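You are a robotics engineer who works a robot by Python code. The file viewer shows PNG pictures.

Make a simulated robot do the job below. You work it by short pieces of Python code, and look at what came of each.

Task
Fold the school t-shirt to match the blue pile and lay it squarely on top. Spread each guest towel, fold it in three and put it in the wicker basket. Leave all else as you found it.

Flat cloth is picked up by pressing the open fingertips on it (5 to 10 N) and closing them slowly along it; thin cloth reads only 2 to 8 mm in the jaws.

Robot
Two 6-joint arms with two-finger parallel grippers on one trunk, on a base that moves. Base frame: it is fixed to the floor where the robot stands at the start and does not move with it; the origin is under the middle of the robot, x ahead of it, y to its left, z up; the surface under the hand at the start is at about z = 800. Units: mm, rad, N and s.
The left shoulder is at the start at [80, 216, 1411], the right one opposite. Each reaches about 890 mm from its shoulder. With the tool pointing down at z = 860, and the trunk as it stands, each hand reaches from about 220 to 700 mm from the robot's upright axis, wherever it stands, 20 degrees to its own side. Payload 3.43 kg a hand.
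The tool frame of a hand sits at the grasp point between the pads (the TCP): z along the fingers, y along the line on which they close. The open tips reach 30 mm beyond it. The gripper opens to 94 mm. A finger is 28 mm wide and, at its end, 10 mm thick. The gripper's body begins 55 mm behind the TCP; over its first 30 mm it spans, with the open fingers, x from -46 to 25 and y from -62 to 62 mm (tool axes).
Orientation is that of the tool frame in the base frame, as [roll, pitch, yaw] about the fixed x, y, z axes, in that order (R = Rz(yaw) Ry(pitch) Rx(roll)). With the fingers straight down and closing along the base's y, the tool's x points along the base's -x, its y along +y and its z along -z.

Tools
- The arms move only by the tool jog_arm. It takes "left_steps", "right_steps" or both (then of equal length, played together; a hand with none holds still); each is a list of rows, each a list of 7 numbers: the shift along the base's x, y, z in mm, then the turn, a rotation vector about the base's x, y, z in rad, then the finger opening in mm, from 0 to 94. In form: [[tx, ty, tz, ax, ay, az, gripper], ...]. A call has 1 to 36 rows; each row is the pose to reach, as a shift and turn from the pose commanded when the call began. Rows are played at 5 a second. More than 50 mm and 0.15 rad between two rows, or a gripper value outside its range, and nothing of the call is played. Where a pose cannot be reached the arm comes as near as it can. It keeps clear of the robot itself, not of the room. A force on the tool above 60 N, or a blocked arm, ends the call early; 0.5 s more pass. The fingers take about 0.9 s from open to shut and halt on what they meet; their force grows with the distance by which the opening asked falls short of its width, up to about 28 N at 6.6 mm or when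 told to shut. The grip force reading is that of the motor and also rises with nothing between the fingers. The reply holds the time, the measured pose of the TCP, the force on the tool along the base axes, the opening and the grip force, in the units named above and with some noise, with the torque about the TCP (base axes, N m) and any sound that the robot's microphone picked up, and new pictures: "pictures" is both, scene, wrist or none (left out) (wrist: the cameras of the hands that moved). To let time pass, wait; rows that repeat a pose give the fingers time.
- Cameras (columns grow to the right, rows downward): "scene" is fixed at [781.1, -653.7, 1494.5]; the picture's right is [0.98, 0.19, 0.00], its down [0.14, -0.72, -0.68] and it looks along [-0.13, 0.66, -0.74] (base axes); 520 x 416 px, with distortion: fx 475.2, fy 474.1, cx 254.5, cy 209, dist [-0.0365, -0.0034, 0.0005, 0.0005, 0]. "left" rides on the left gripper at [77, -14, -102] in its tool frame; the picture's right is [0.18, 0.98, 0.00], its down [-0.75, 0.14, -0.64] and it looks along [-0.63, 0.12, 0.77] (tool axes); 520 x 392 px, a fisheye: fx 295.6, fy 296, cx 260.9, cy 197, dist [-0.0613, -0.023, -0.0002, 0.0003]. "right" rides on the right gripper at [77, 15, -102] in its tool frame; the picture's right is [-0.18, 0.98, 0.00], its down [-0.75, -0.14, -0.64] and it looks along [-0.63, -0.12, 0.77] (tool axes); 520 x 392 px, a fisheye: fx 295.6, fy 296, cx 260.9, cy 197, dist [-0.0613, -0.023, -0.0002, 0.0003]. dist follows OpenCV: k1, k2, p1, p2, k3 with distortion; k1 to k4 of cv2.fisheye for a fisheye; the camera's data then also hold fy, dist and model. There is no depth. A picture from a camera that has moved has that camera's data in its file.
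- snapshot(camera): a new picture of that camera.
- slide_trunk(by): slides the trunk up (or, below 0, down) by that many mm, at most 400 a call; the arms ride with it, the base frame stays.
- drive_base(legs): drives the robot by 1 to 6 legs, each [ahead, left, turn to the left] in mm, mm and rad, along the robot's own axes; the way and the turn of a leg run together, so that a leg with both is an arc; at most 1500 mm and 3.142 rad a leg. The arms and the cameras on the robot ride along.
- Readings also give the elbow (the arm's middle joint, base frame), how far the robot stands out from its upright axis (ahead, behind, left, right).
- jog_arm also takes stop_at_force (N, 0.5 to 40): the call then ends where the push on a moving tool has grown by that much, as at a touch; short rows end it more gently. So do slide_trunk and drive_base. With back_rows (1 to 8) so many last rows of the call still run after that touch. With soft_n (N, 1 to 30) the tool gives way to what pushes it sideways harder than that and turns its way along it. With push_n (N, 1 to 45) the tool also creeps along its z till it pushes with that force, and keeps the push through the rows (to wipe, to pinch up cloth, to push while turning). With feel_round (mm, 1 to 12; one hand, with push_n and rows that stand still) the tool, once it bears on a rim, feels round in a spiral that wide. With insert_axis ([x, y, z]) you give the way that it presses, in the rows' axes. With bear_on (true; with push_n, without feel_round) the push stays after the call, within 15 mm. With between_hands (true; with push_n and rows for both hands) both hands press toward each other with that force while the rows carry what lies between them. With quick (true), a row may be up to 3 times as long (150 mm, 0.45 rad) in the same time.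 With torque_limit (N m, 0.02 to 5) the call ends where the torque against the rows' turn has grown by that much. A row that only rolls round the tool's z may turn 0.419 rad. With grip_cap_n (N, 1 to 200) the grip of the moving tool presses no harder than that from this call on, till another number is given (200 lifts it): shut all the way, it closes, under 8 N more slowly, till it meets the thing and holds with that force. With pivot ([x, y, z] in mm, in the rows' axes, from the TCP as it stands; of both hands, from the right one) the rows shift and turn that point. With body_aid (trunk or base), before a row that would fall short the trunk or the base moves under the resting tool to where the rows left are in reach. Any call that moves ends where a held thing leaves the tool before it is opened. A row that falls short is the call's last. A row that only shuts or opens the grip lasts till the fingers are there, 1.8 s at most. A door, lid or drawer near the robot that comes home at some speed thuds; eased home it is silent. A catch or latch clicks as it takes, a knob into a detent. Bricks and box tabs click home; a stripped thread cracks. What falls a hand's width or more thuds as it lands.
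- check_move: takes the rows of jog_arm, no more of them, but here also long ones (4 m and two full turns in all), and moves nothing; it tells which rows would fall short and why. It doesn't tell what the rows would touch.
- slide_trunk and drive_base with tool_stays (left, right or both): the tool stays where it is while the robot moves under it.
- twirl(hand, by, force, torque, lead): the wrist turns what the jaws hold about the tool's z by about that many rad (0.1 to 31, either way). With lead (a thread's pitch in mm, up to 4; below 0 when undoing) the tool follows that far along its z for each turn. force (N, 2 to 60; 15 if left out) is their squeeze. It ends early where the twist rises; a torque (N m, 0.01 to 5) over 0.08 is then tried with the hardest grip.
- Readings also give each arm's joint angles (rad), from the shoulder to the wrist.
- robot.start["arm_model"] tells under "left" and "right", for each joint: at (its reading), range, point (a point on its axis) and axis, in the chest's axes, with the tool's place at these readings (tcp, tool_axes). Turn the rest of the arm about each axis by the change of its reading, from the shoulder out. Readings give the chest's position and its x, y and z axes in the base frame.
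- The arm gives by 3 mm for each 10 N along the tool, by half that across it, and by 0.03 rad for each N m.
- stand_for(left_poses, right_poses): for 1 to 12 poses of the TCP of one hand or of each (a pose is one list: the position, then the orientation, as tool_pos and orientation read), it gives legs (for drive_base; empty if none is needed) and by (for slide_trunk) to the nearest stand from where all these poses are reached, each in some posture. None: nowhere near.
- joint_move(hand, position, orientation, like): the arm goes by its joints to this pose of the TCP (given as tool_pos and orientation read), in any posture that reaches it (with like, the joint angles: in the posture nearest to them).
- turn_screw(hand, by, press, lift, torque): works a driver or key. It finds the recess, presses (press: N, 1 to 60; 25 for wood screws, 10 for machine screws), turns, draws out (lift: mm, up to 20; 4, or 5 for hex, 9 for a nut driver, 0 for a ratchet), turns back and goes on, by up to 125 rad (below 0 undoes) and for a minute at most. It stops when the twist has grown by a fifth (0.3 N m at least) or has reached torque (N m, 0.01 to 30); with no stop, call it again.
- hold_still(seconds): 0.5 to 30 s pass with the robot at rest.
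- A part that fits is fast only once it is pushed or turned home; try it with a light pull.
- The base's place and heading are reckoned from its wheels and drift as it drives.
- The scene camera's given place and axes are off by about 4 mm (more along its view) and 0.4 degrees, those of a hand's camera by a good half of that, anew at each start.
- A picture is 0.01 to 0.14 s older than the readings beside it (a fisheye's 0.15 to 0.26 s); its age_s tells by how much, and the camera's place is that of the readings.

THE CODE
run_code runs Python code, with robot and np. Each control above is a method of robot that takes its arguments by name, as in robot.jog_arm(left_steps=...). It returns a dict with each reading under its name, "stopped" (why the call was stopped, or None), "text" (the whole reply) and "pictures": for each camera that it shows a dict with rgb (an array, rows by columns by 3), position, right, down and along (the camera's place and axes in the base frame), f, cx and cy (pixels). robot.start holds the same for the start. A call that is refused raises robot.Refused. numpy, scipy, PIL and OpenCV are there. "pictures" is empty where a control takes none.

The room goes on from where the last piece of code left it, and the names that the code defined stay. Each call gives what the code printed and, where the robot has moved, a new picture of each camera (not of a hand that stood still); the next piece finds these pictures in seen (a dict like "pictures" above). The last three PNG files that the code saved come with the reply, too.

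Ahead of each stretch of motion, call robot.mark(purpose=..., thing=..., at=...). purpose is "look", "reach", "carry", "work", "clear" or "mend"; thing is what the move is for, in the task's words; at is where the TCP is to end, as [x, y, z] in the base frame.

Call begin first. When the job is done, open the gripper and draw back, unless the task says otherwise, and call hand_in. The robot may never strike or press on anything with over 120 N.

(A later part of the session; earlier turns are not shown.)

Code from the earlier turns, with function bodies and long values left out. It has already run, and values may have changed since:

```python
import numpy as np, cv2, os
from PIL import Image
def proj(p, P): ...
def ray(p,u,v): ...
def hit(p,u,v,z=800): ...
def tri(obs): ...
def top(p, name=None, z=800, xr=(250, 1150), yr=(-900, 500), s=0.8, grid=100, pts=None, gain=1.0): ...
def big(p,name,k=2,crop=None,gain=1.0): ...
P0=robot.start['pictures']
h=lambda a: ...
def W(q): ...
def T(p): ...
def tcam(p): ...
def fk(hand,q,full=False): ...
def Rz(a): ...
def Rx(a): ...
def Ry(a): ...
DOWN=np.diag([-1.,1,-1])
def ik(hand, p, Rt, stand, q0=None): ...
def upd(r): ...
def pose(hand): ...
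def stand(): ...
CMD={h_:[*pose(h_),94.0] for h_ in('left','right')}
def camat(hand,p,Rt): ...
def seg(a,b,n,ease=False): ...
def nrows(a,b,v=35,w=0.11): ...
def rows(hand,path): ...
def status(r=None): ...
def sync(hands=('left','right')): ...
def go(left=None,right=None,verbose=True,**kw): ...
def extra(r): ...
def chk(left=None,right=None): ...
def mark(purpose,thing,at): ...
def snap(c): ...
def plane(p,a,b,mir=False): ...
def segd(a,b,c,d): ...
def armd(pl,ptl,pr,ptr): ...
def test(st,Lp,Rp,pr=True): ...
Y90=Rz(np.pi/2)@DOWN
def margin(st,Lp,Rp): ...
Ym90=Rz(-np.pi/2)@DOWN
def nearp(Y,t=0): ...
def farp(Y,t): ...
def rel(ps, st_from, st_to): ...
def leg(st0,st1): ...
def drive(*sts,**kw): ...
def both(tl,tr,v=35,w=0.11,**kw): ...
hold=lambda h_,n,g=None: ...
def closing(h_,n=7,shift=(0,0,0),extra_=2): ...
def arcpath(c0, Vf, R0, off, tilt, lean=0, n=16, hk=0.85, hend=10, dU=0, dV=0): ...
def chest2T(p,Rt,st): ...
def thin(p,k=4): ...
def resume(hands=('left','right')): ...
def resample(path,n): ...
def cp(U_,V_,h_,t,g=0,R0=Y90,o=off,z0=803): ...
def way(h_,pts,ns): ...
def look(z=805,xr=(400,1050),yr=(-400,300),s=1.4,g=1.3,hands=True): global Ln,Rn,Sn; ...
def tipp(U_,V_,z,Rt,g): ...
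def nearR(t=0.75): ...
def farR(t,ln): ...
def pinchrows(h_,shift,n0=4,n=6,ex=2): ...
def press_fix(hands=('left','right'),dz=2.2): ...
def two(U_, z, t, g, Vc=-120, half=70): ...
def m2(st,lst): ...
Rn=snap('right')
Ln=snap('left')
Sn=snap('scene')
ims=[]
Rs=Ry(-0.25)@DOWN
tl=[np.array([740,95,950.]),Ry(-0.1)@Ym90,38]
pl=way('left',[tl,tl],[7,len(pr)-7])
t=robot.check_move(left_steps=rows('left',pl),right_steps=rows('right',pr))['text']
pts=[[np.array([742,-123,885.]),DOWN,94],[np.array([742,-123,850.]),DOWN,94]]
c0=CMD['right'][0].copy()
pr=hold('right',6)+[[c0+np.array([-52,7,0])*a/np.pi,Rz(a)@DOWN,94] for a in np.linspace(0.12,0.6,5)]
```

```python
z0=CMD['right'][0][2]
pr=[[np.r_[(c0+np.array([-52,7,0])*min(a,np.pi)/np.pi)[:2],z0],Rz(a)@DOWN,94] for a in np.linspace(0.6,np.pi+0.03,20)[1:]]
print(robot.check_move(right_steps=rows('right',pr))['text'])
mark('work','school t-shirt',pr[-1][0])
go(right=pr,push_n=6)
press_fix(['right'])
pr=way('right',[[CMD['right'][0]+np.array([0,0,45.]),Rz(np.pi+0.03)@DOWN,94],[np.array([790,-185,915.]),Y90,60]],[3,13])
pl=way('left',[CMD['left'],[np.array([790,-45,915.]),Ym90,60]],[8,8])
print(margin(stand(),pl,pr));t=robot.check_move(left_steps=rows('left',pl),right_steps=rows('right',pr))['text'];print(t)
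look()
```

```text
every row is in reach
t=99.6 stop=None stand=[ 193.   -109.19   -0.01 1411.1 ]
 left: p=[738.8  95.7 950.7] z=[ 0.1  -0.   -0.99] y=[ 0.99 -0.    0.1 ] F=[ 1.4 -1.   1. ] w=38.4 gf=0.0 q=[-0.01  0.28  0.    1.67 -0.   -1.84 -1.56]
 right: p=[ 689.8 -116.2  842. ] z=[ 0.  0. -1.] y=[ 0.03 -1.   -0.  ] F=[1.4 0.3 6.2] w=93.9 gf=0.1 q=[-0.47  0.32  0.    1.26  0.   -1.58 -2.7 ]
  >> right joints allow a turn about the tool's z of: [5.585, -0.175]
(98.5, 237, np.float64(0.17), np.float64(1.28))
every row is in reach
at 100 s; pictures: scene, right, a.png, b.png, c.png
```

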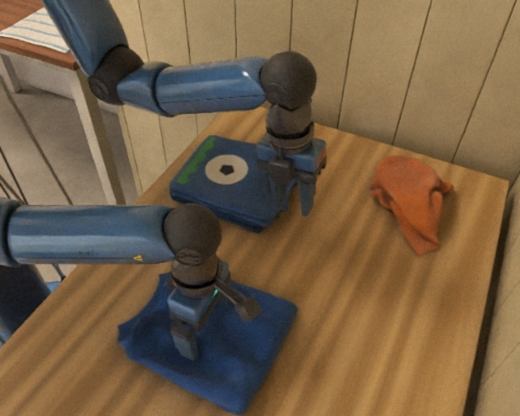

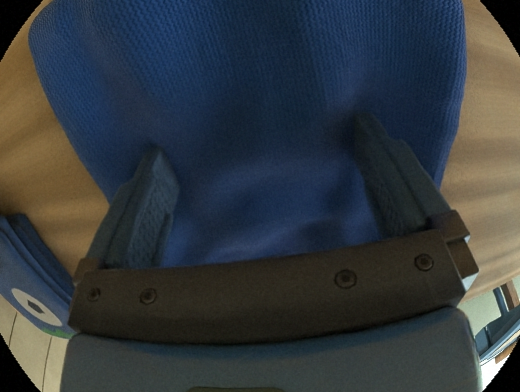

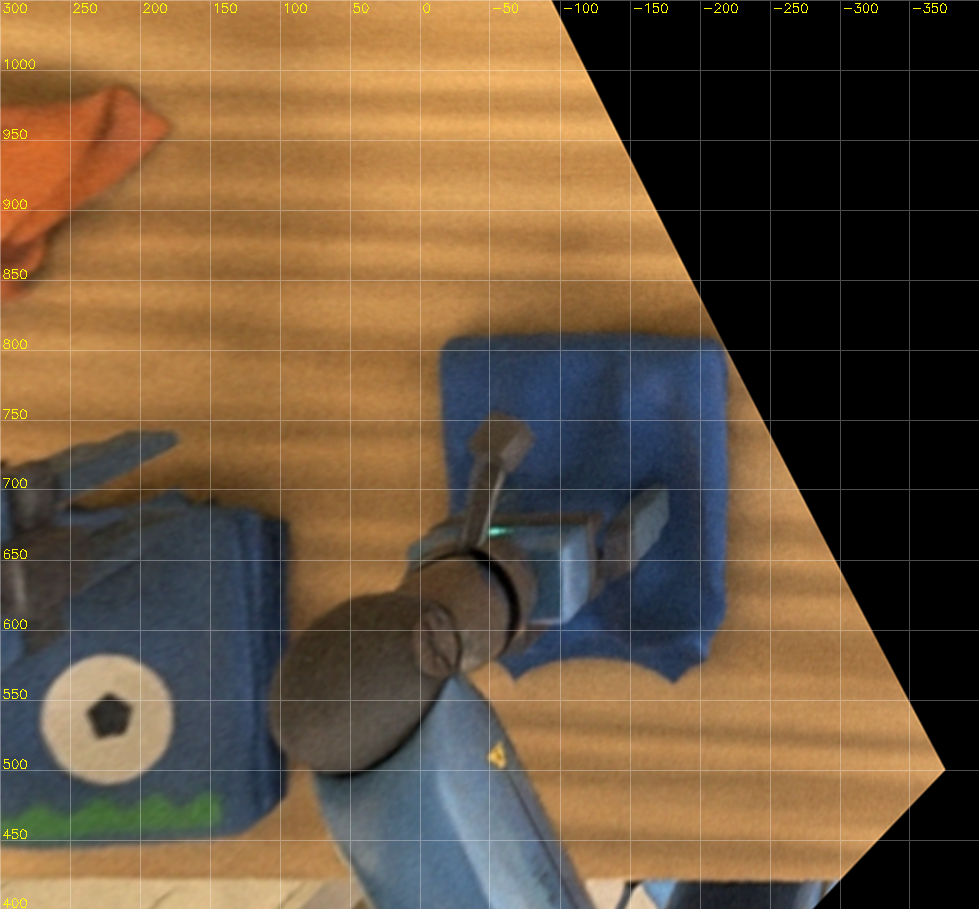

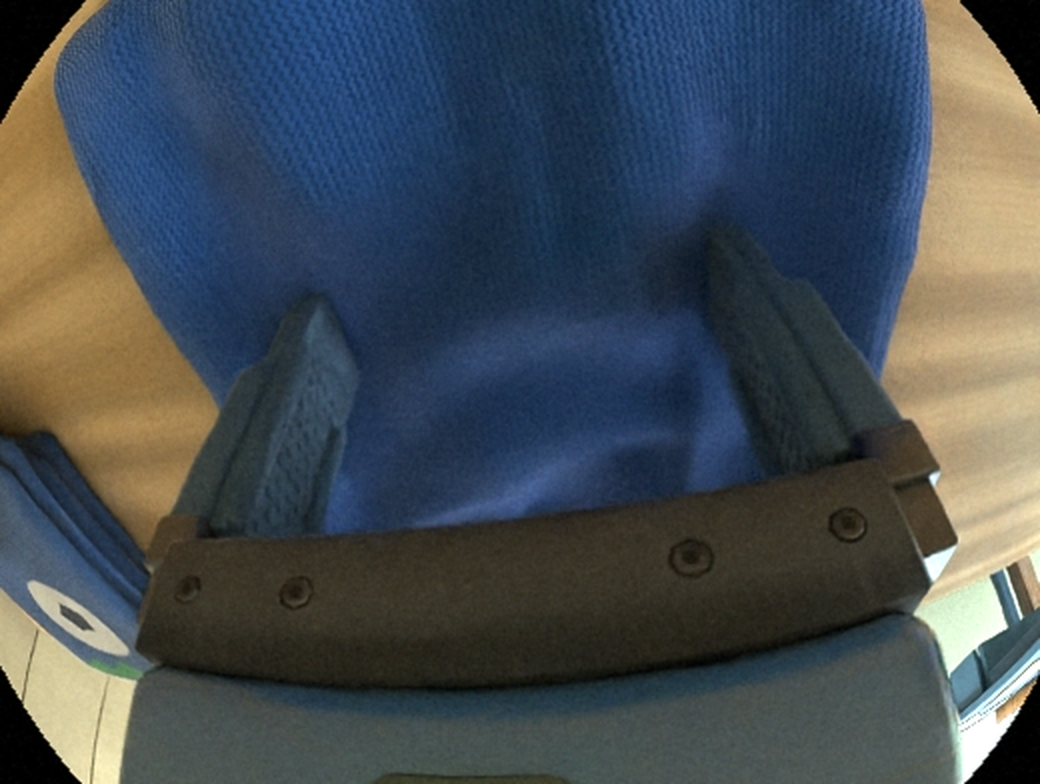

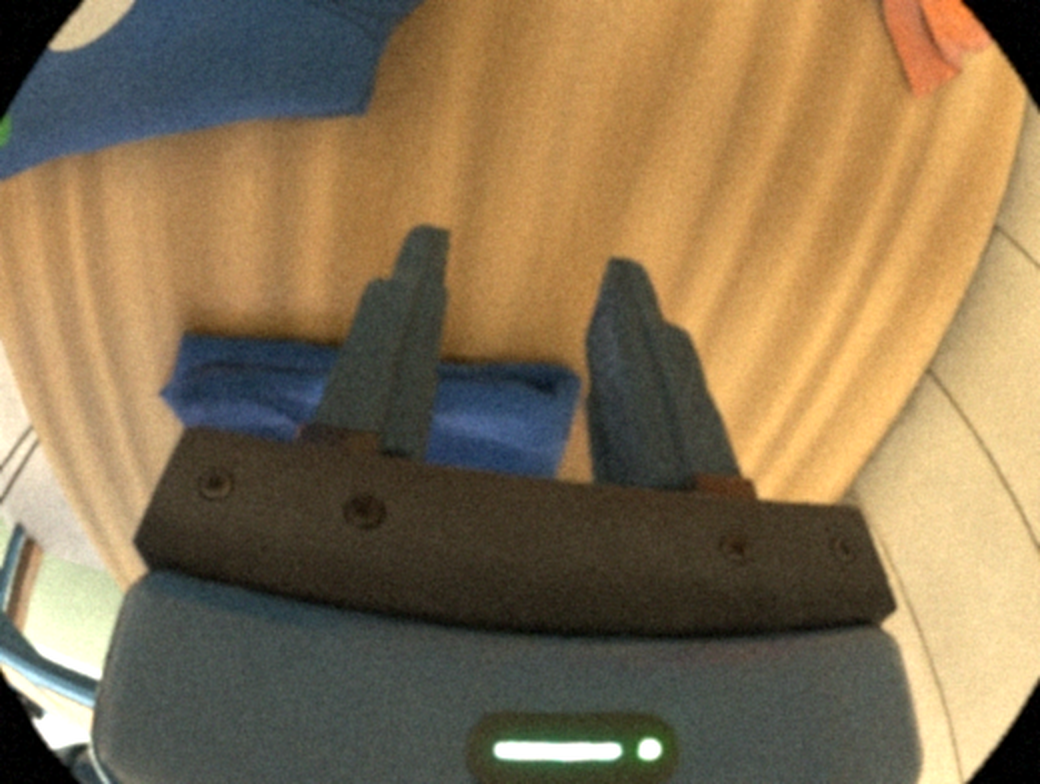

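```python
def two(U_,z,t,g,Vc=-120,half=70,yaw=0):
    Rr=Rz(yaw);c=np.array([U_,Vc,z]);o=Rr@np.array([0,half,0.])
    return tipp(*(c+o),Rr@Ry(-t)@Ym90,g),tipp(*(c-o),Rr@Ry(-t)@Y90,g)
tl,tr=two(796,872,-0.12,42,Vc=-115,half=68)
pr=way('right',[[CMD['right'][0]+np.array([0,0,48.]),Rz(np.pi+0.03)@DOWN,94],tr],[3,13])
pl=way('left',[CMD['left'],tl],[9,7])
t=robot.check_move(left_steps=rows('left',pl),right_steps=rows('right',pr))['text'];print(t)
def m3(st,lst):
    a=[two(*x) for x in lst];return margin(st,[x[0] for x in a],[x[1] for x in a])
for st in[(55,115,0.15,1411),(40,120,0.12,1411),(80,120,0.15,1411)]:
    print(st,[m3(st,[x]) for x in[(715,1075,0.1,0,206,68,0.07),(600,960,0.4,0,198,68,0.07),(487,850,0.8,0,190,68,0.07)]])
print(m3(stand(),[(680,1075,0.35,0,-115,68,0)]))
print('wall end',hit(tcam(P0['scene']),97,25,1000),hit(tcam(P0['scene']),122,170,500))
if t.startswith('every'):
    mark('reach','school t-shirt',pr[-1][0])
    go(pl,pr)
    Rn=snap('right');Ln=snap('left');Sn=snap('scene')
    row=[]
    for c in(Ln,Rn,Sn):
        top(c,'a.png',z=820,xr=(540,880),yr=(-260,10),s=1.6,grid=50,gain=1.7);row.append(np.array(Image.open('a.png')))
    Image.fromarray(np.hstack(row)).save('a.png')
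```

```text
every row is in reach
(55, 115, 0.15, 1411) [(0.0, 136, np.float64(0.0), np.float64(1.23)), (0.0, 136, np.float64(0.32), np.float64(1.84)), (0.0, 136, np.float64(0.95), np.float64(1.85))]
(40, 120, 0.12, 1411) [(0.0, 136, np.float64(0.06), np.float64(1.18)), (0.0, 136, np.float64(0.34), np.float64(1.79)), (0.0, 136, np.float64(0.98), np.float64(1.82))]
(80, 120, 0.15, 1411) [(13.9, 136, np.float64(-0.0), np.float64(1.37)), (0.0, 136, np.float64(0.3), np.float64(1.92)), (0.0, 136, np.float64(0.92), np.float64(1.89))]
(21.4, 136, np.float64(-0.0), np.float64(2.22))
wall end [ 159.38998008  324.5233464  1000.        ] [ 79.03156313 355.87980324 500.        ]
t=104.0 stop=None stand=[ 192.98 -109.1    -0.01 1411.1 ]
 left: p=[799.7 -47.4 901.3] z=[-0.12  0.   -0.99] y=[ 0.99 -0.   -0.12] F=[ 0.6 -0.3  2.7] w=41.4 gf=0.0 q=[-0.26  0.67  0.    0.87  0.03 -1.66 -1.31]
 right: p=[ 799.  -182.9  900.9] z=[-0.13  0.   -0.99] y=[-0.99 -0.01  0.13] F=[-0.7  0.1 -0.4] w=42.0 gf=0.0 q=[-0.26  0.68  0.    0.86  0.03 -1.66 -1.32]
  >> left joints allow a turn about the tool's z of: [1.571, -4.189]
  >> right joints allow a turn about the tool's z of: [4.189, -1.571]
at 104 s; pictures: scene, right, left, a.png
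```

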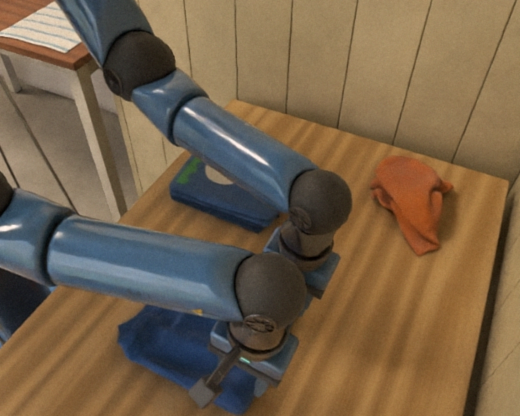

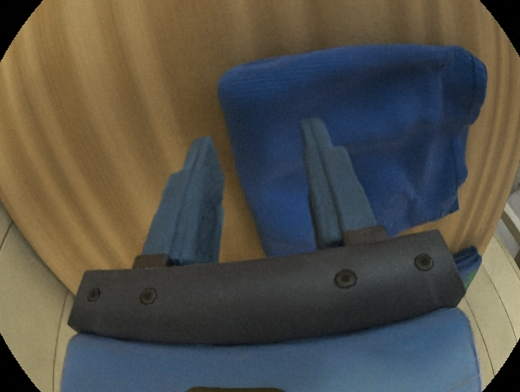

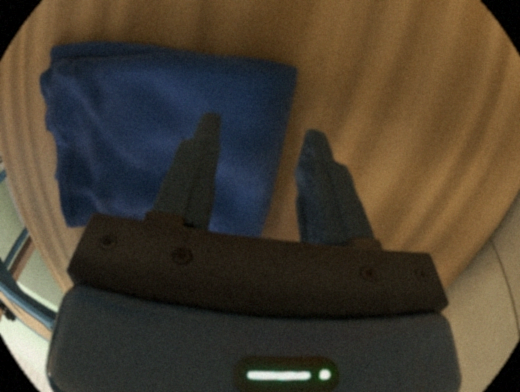

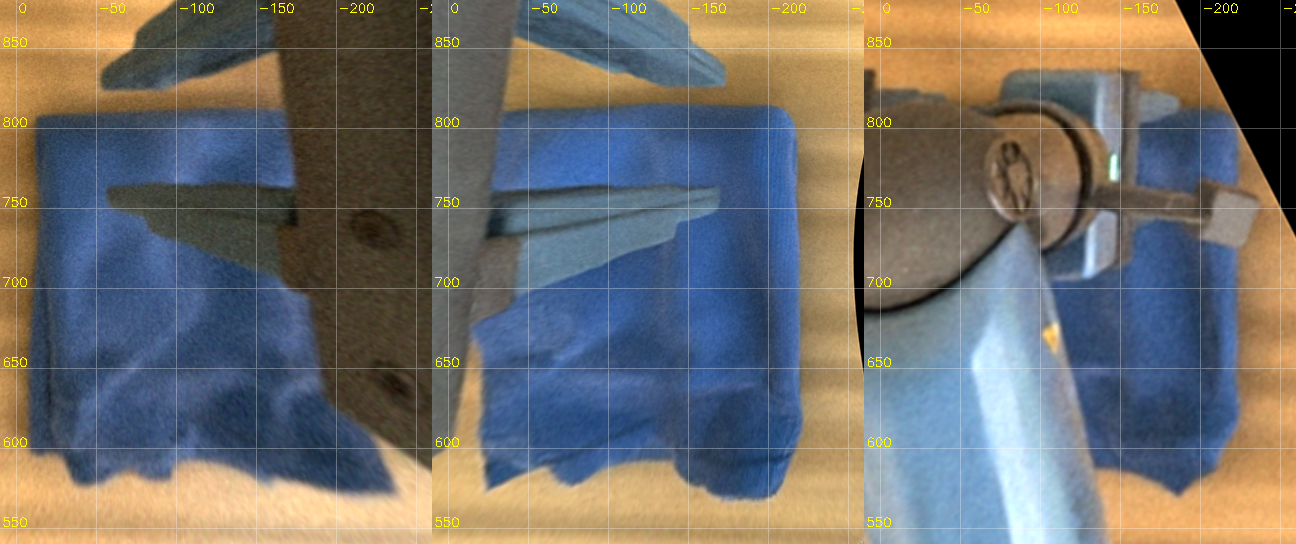

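```python
sync()
tl=tipp(794,-45,813,Ry(0.13)@Ym90,42);tr=tipp(799,-181,813,Ry(0.13)@Y90,42)
mark('reach','school t-shirt',tr[0])
pl,pr=both(tl,tr,v=16);go(pl,pr,verbose=False)
mark('work','school t-shirt',tr[0]+[-13,0,-6])
go(pinchrows('left',(-13,0,0),n0=5,n=7),pinchrows('right',(-13,0,0),n0=5,n=7),push_n=7)
look()
d=ray(tcam(P0['scene']),97,25);o=tcam(P0['scene'])['position'];print('wall end',o+d*(480-o[1])/d[1])
```

```text
t=108.6 stop=None stand=[ 193.1  -109.17   -0.01 1411.  ]
 left: p=[785.1 -45.5 839.1] z=[-0.13 -0.   -0.99] y=[ 0.99  0.   -0.13] F=[ 1.9 -0.9  6.7] w=8.4 gf=16.8 q=[-0.26  0.69  0.    0.63  0.04 -1.44 -1.31]
 right: p=[ 790.4 -181.   838.2] z=[-0.12  0.01 -0.99] y=[-0.99  0.01  0.12] F=[2.7 0.3 5.9] w=8.2 gf=27.4 q=[-0.26  0.73  0.    0.56  0.04 -1.4  -1.31]
  >> left joints allow a turn about the tool's z of: [1.571, -4.189]
  >> right joints allow a turn about the tool's z of: [4.189, -1.571]
wall end [ -2.02331816 480.         896.32169532]
at 109 s; pictures: scene, right, left, a.png, b.png, c.png
```

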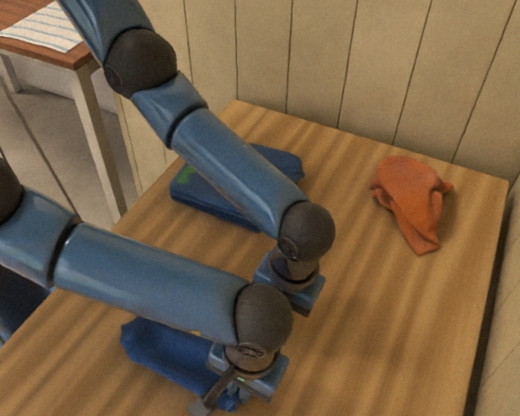

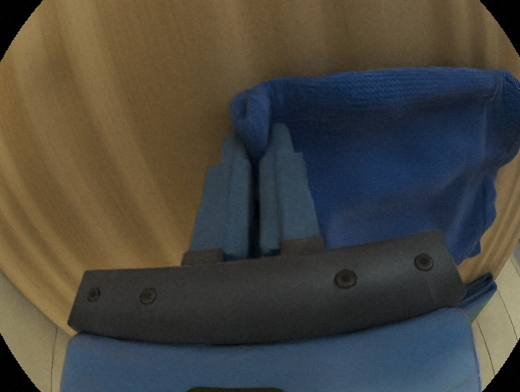

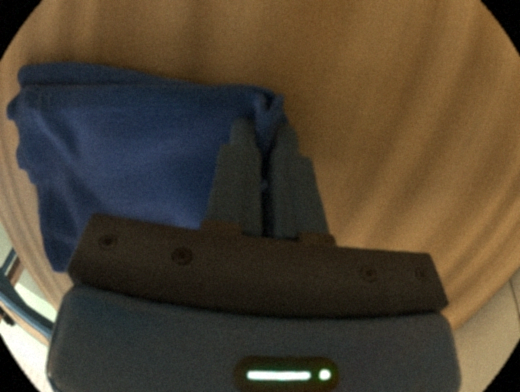

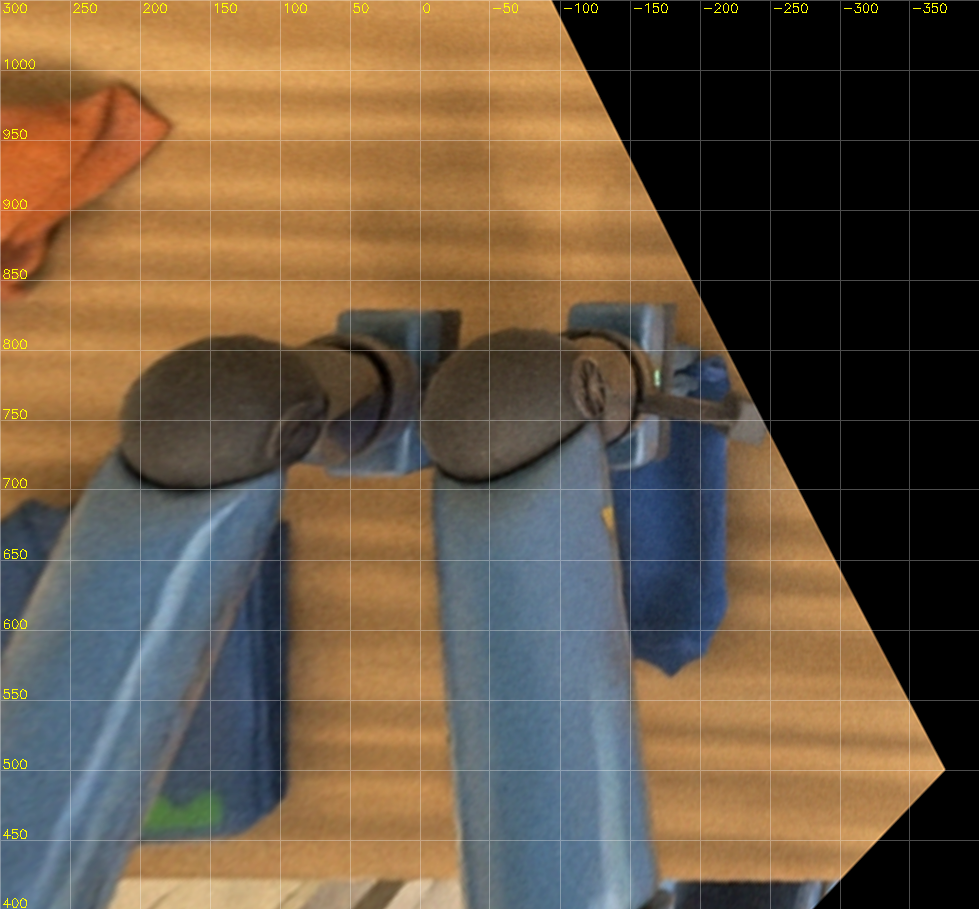

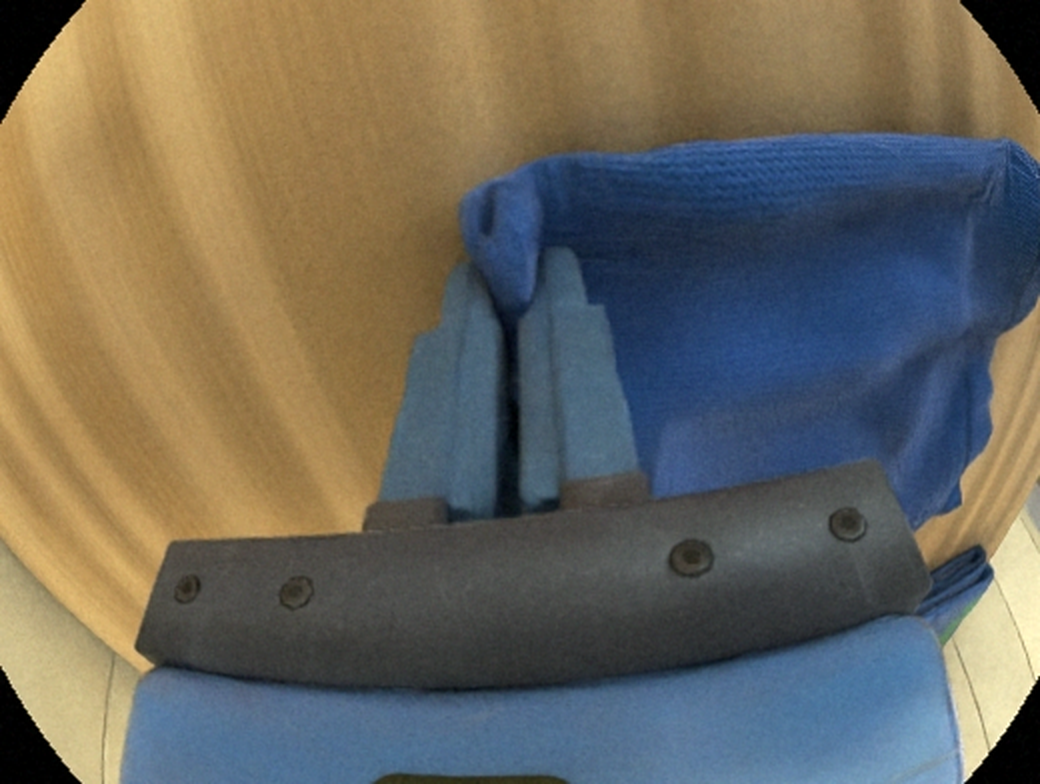

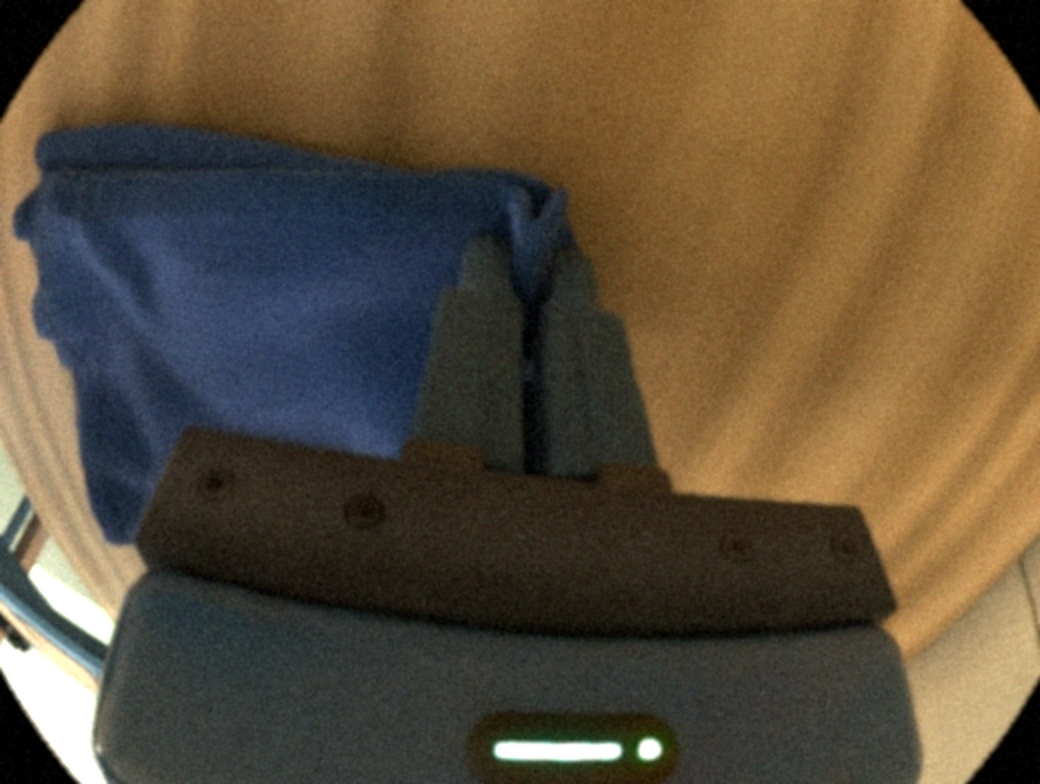

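```python
press_fix()
k=[two(760,900,0.0,0,-113,68),two(735,1075,0.45,0,-113,68)]
pl=way('left',[x[0] for x in k],[5,8]);pr=way('right',[x[1] for x in k],[5,8])
print(margin(stand(),pl,pr));t=robot.check_move(left_steps=rows('left',pl),right_steps=rows('right',pr))['text'];print(t)
if t.startswith('every'):
    mark('carry','school t-shirt',pr[-1][0])
    go(pl,pr);look();big(Sn,'a.png',2.4,None,1.5)
```

```text
(0.0, 136, np.float64(0.03), np.float64(0.8))
every row is in reach
t=112.3 stop=None stand=[ 192.98 -109.1    -0.01 1411.1 ]
 left: p=[ 721.5  -44.5 1101.2] z=[ 0.44 -0.   -0.9 ] y=[0.9  0.   0.44] F=[ 1.6 -0.6 -0.5] w=7.6 gf=14.8 q=[-0.39  0.31  0.    2.09 -0.18 -1.97 -1.28]
 right: p=[ 720.1 -181.7 1100.8] z=[ 0.43  0.   -0.9 ] y=[-0.9  -0.01 -0.43] F=[ 0.2 -0.3 -2.2] w=7.3 gf=25.0 q=[-0.39  0.32  0.    2.08 -0.18 -1.98 -1.3 ]
  >> left joints allow a turn about the tool's z of: [1.571, -4.189]
  >> right joints allow a turn about the tool's z of: [4.189, -1.571]
at 112 s; pictures: scene, right, left, b.png, c.png, a.png
```

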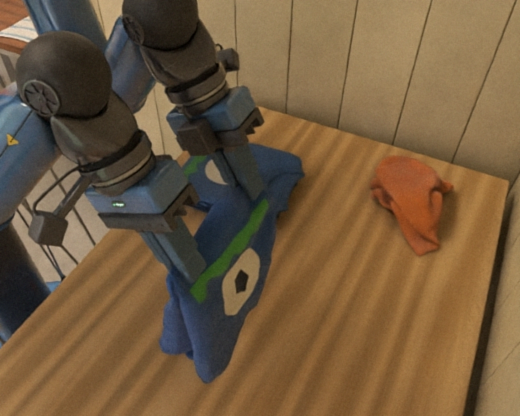

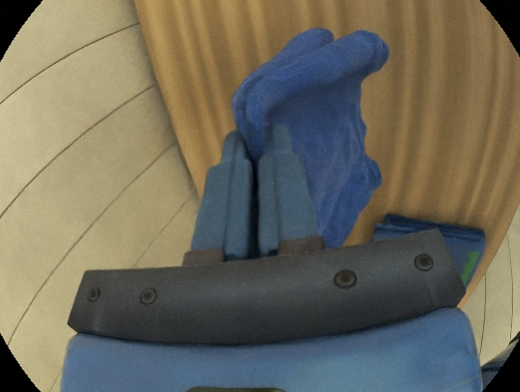

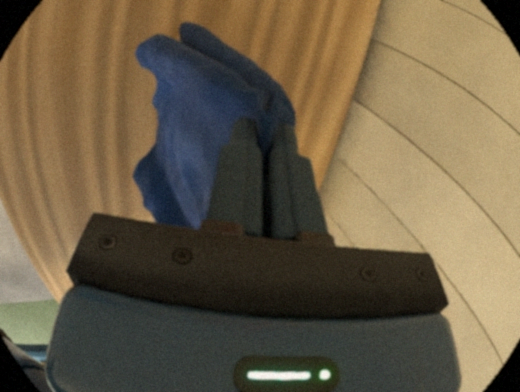

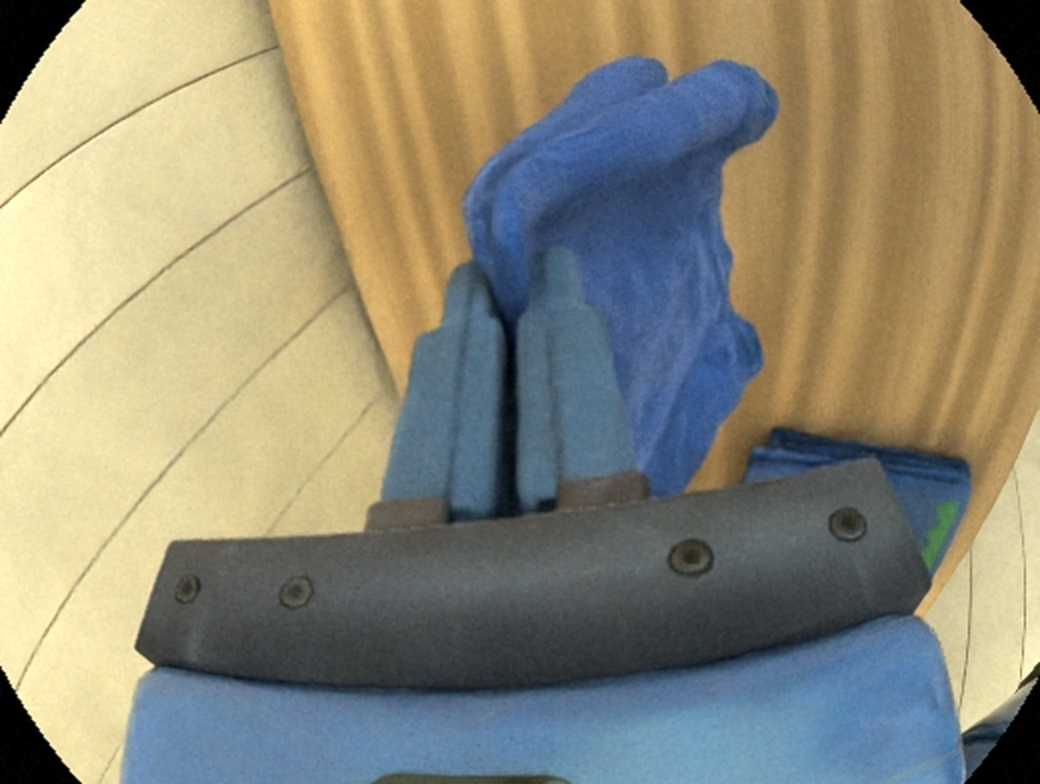

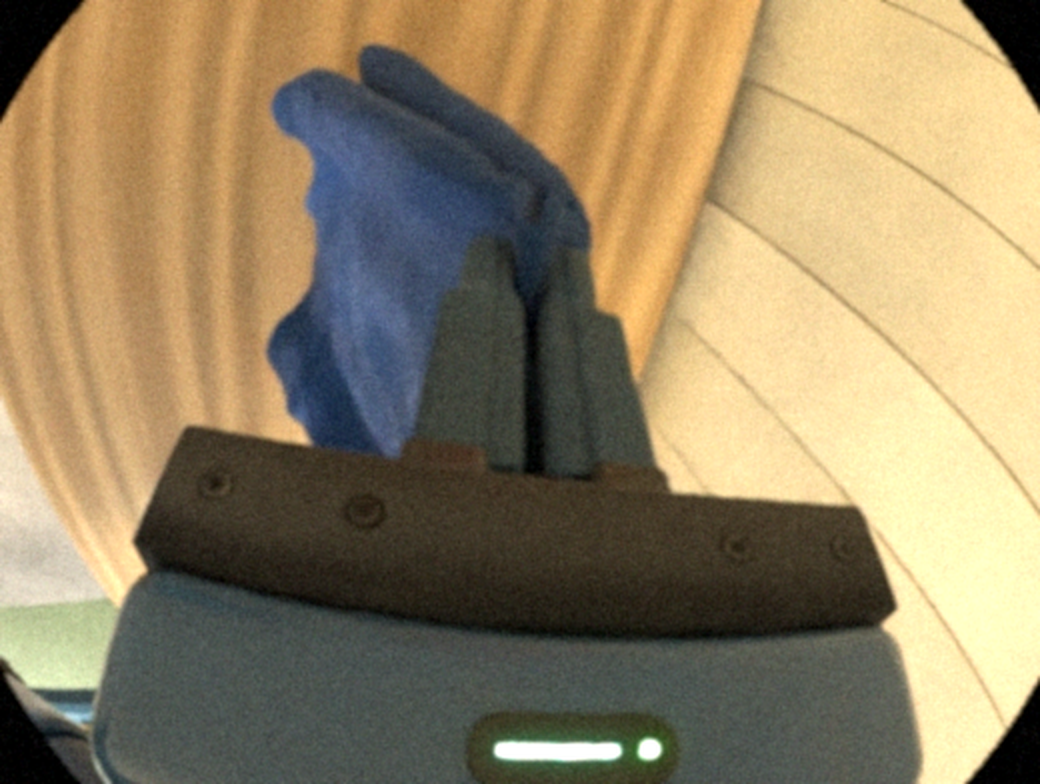

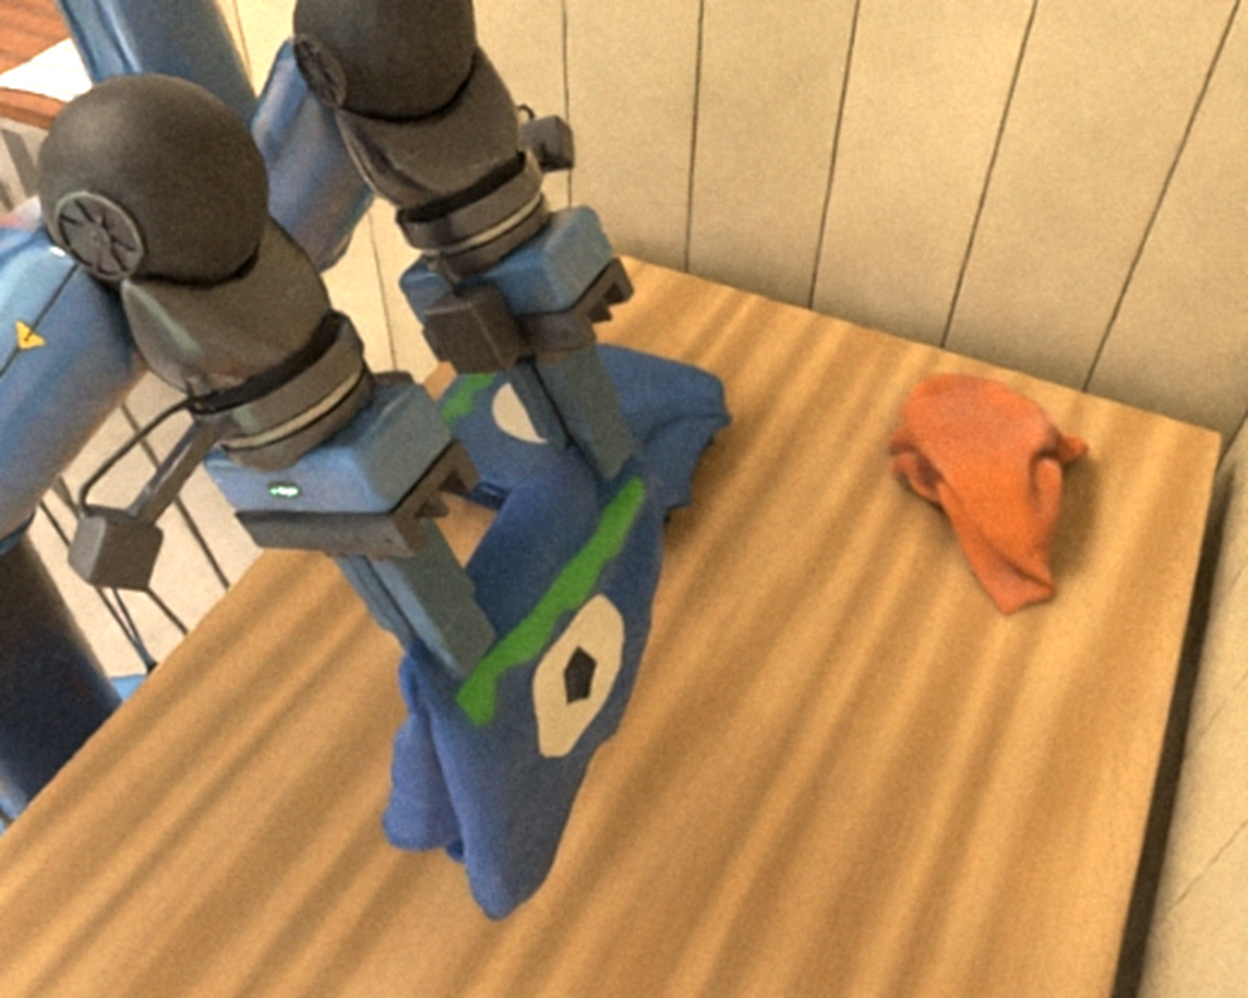

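```python
print('collar corner',tri([(Sn,207,381),(Rn,322,30)]));print('hem corner',tri([(Sn,163,350),(Rn,384,42)]))
st5=(50,115,0.13,1411)
print(leg(stand(),st5),rel(CMD['left'],stand(),st5)[0],rel(CMD['right'],stand(),st5)[0])
mark('carry','school t-shirt',rel(CMD['right'],stand(),st5)[0])
drive(st5)
Rn=snap('right');Ln=snap('left');Sn=snap('scene')
row=[]
for c in(Ln,Rn,Sn):
    top(c,'a.png',z=829,xr=(400,800),yr=(60,340),s=1.6,grid=50,gain=1.5);row.append(np.array(Image.open('a.png')))
Image.fromarray(np.hstack(row)).save('a.png');big(Sn,'b.png',3,(60,0,400,300),1.5)
```

```text
collar corner (array([ 751.8118256, -210.2567973,  855.7537423]), [0.9643344716080952, 0.9643344716081458])
hem corner (array([ 679.50027433, -203.56433759,  872.99463577]), [2.946850058511967, 2.946850058511956])
[-129.26890447046836, 232.51916654358482, 0.13899999999999996] [ 564.9921773   251.77001308 1101.91341307] [ 583.83536205  117.08172707 1101.91341307]
t=114.8 stop=None stand=[  50.76  109.19    0.13 1411.  ]
 left: p=[ 566.   247.  1100.6] z=[ 0.43  0.06 -0.9 ] y=[0.89 0.12 0.44] F=[ 1.7  0.7 -0.2] w=7.6 gf=14.8 q=[-0.38  0.31  0.    2.09 -0.18 -1.97 -1.29]
 right: p=[ 583.7  111.  1100. ] z=[ 0.42  0.06 -0.91] y=[-0.9  -0.13 -0.42] F=[ 0.9  1.2 -0.4] w=7.3 gf=25.2 q=[-0.39  0.32  0.    2.08 -0.18 -1.98 -1.29]
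at 115 s; pictures: scene, right, left, a.png, b.png
```

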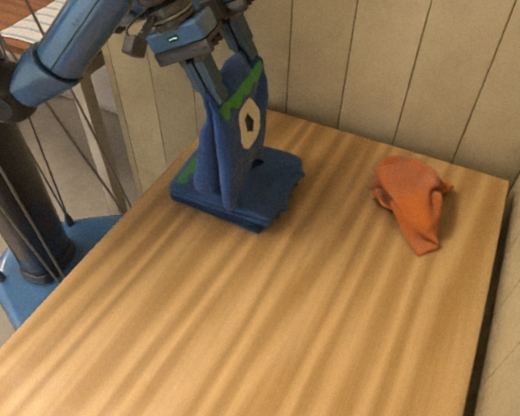

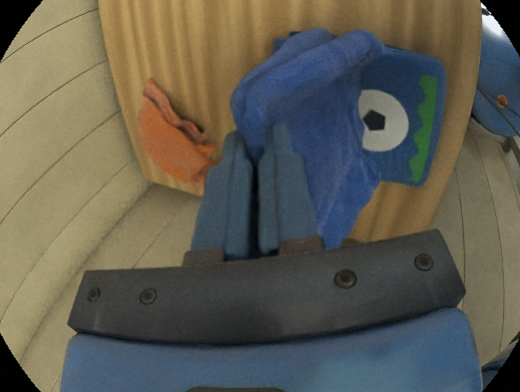

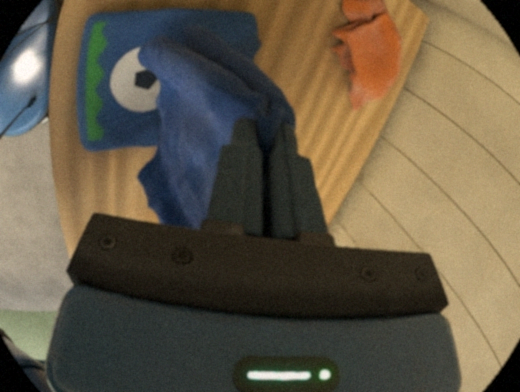

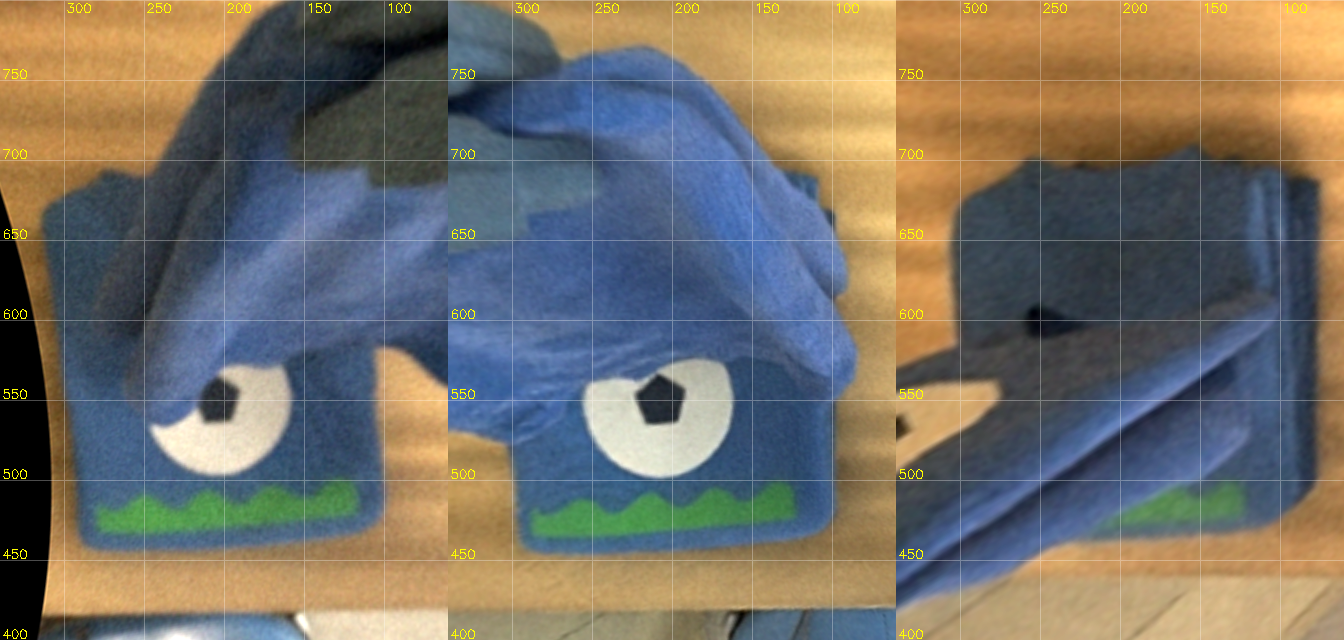

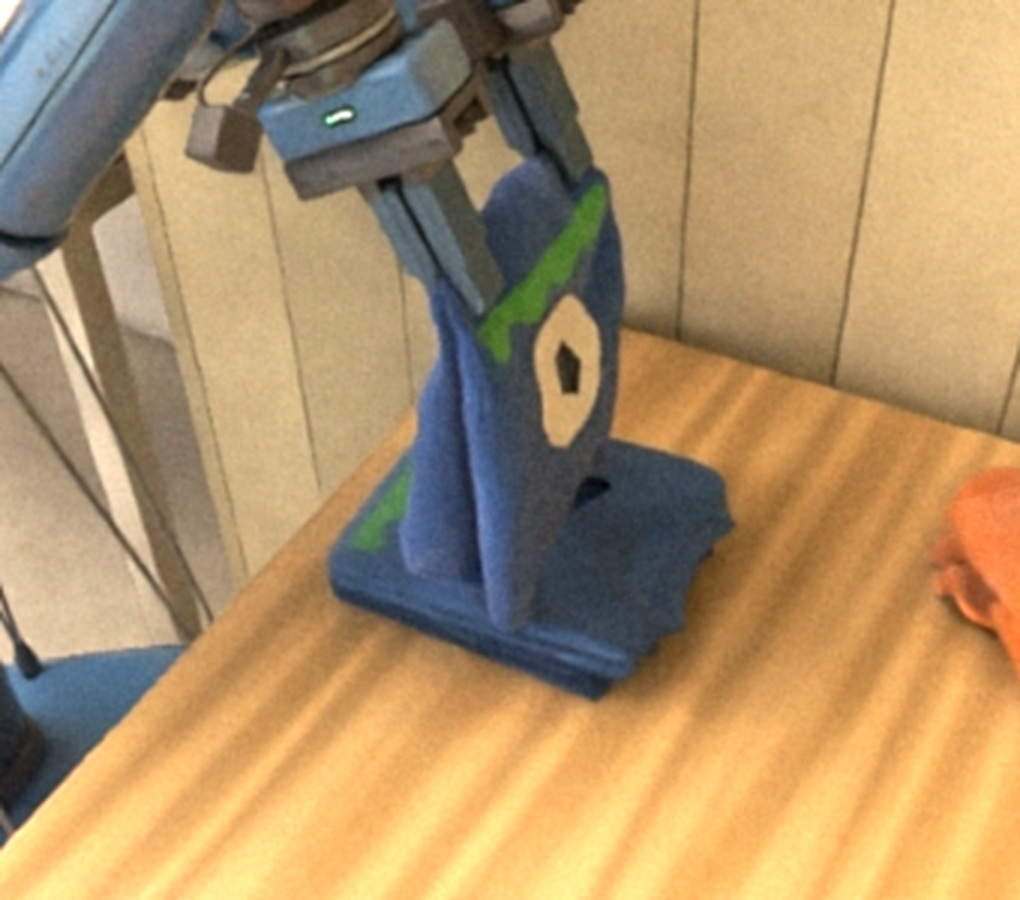

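```python
def onp(U_,z,t,g=0): return two(U_,z,t,g,196+0.073*(U_-460),68,0.073)
k=[onp(760,1072,0.42),onp(782,1045,0.42),onp(765,1020,0.42),onp(712,1008,0.42),onp(630,972,0.52),onp(555,922,0.68),onp(500,878,0.8)]
ns=[7,2,2,3,4,4,4]
pl=way('left',[x[0] for x in k],ns);pr=way('right',[x[1] for x in k],ns)
e=onp(462,852,0.88)
print(margin(stand(),pl+[e[0]],pr+[e[1]]));t=robot.check_move(left_steps=rows('left',pl+[e[0]]),right_steps=rows('right',pr+[e[1]]))['text'];print(t)
def pileview(z=850):
    global Rn,Ln,Sn
    Rn=snap('right');Ln=snap('left');Sn=snap('scene');row=[]
    for c in(Ln,Rn,Sn):
        top(c,'a.png',z=z,xr=(400,800),yr=(60,340),s=1.6,grid=50,gain=1.5);row.append(np.array(Image.open('a.png')))
    Image.fromarray(np.hstack(row)).save('a.png');big(Sn,'b.png',4,(110,60,370,280),1.5)
if t.startswith('every'):
    mark('carry','school t-shirt',pr[-1][0])
    go(pl,pr);pileview()
```

```text
(0.0, 136, np.float64(0.06), np.float64(1.2))
every row is in reach
t=122.3 stop=None stand=[  46.67  107.1     0.14 1411.1 ]
 left: p=[471.5 267.6 899.5] z=[ 0.71  0.06 -0.7 ] y=[0.7  0.05 0.72] F=[ 4.2  0.6 -0.3] w=7.6 gf=15.0 q=[-0.47 -0.33  0.    1.97 -0.37 -0.92 -1.05]
 right: p=[481.6 131.9 899.3] z=[ 0.71  0.05 -0.7 ] y=[-0.7  -0.05 -0.72] F=[ 1.   0.1 -0.2] w=7.3 gf=25.5 q=[-0.74 -0.22  0.    1.88 -0.61 -1.13 -0.65]
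  >> left joints allow a turn about the tool's z of: [1.92, -4.014]
  >> right joints allow a turn about the tool's z of: [3.665, -2.269]
at 122 s; pictures: scene, right, left, a.png, b.png
```

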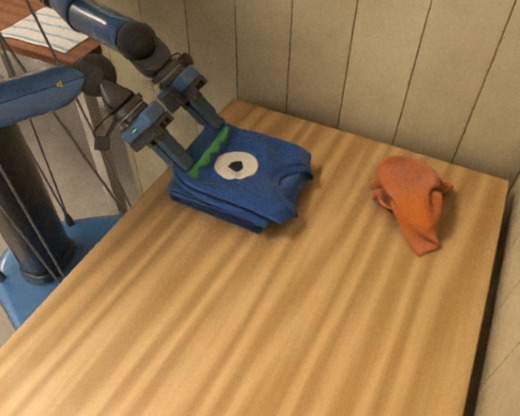

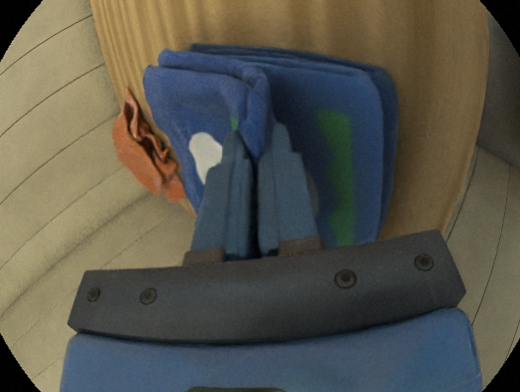

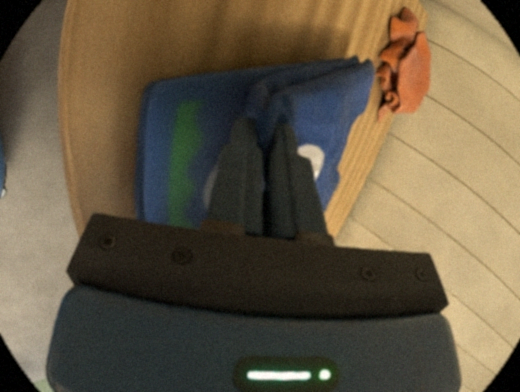

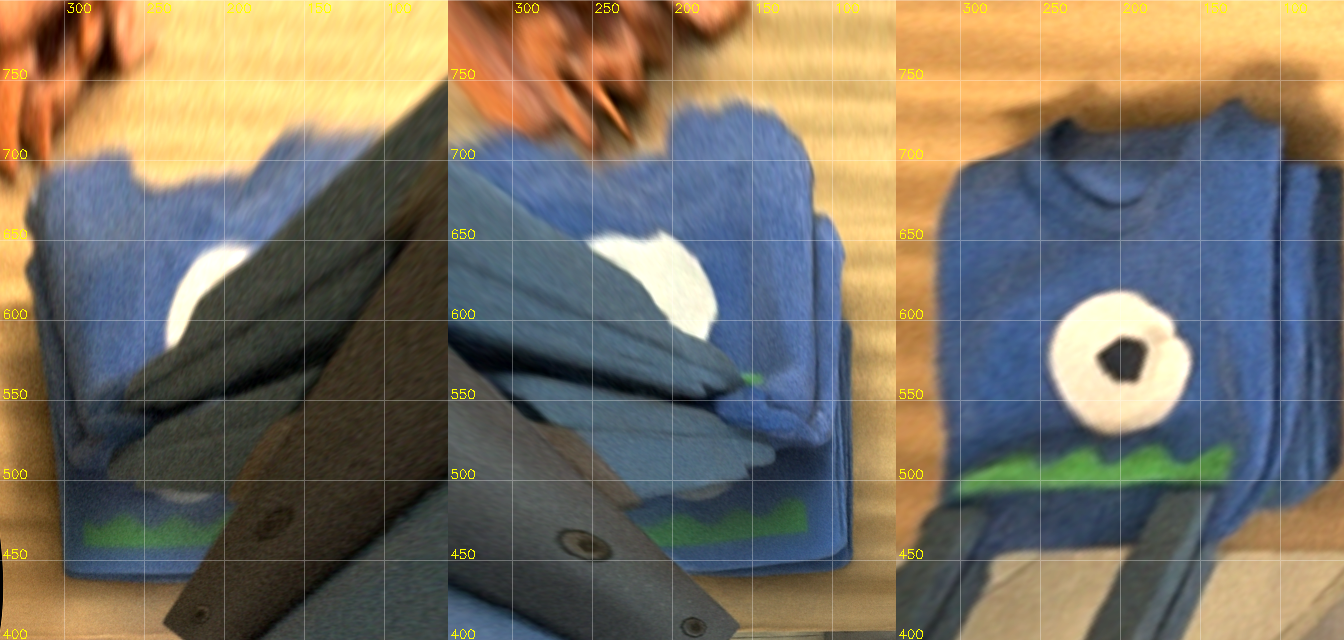

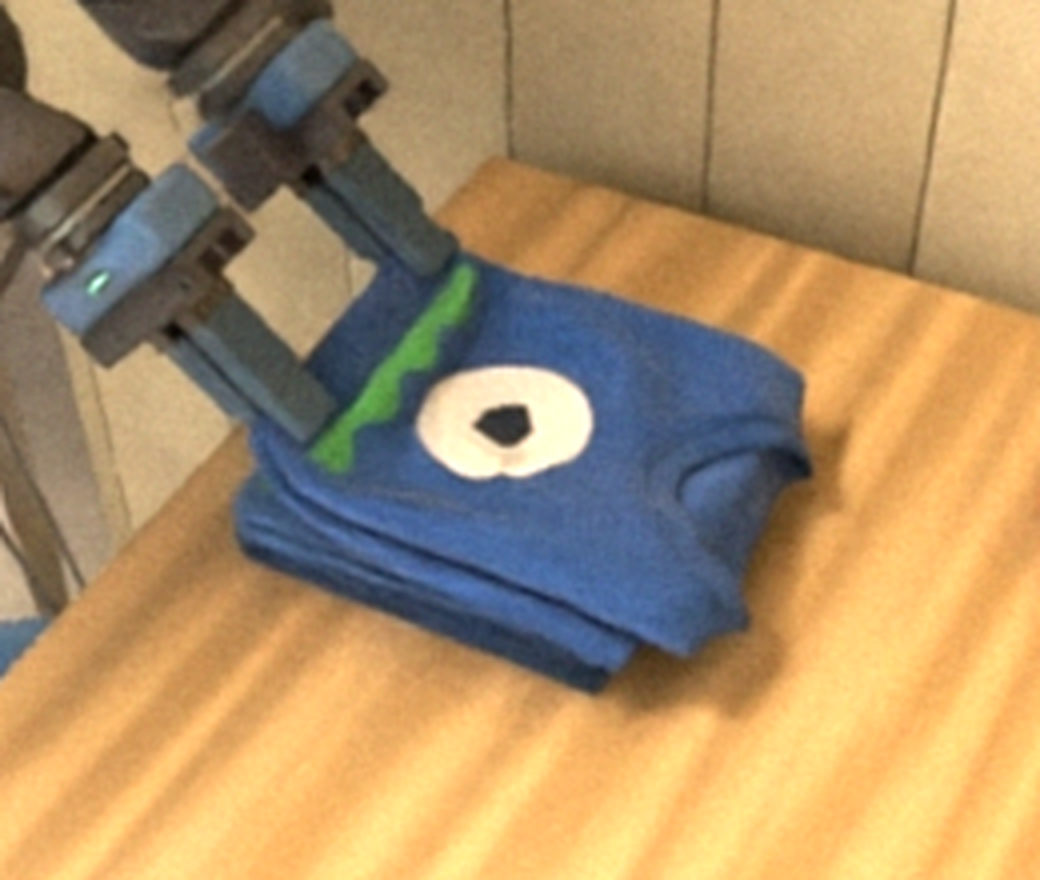

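```python
k=[onp(468,856,0.88)]
pl=way('left',[x[0] for x in k],[4]);pr=way('right',[x[1] for x in k],[4])
mark('carry','school t-shirt',pr[-1][0])
go(pl,pr);pileview()
```

```text
t=123.8 stop=None stand=[  46.67  107.1     0.14 1411.1 ]
 left: p=[437.8 264.8 875.6] z=[ 0.77  0.05 -0.64] y=[0.64 0.05 0.77] F=[4.4 0.7 1.1] w=7.6 gf=14.8 q=[-0.55 -0.43  0.    1.93 -0.55 -0.76 -0.83]
 right: p=[448.2 129.5 876. ] z=[ 0.77  0.05 -0.64] y=[-0.64 -0.05 -0.77] F=[ 1.3 -0.3  0.4] w=7.3 gf=24.5 q=[-0.88 -0.28  0.    1.83 -0.78 -1.08 -0.42]
  >> left joints allow a turn about the tool's z of: [2.094, -3.84]
  >> right joints allow a turn about the tool's z of: [3.316, -2.443]
at 124 s; pictures: scene, right, left, a.png, b.png
```

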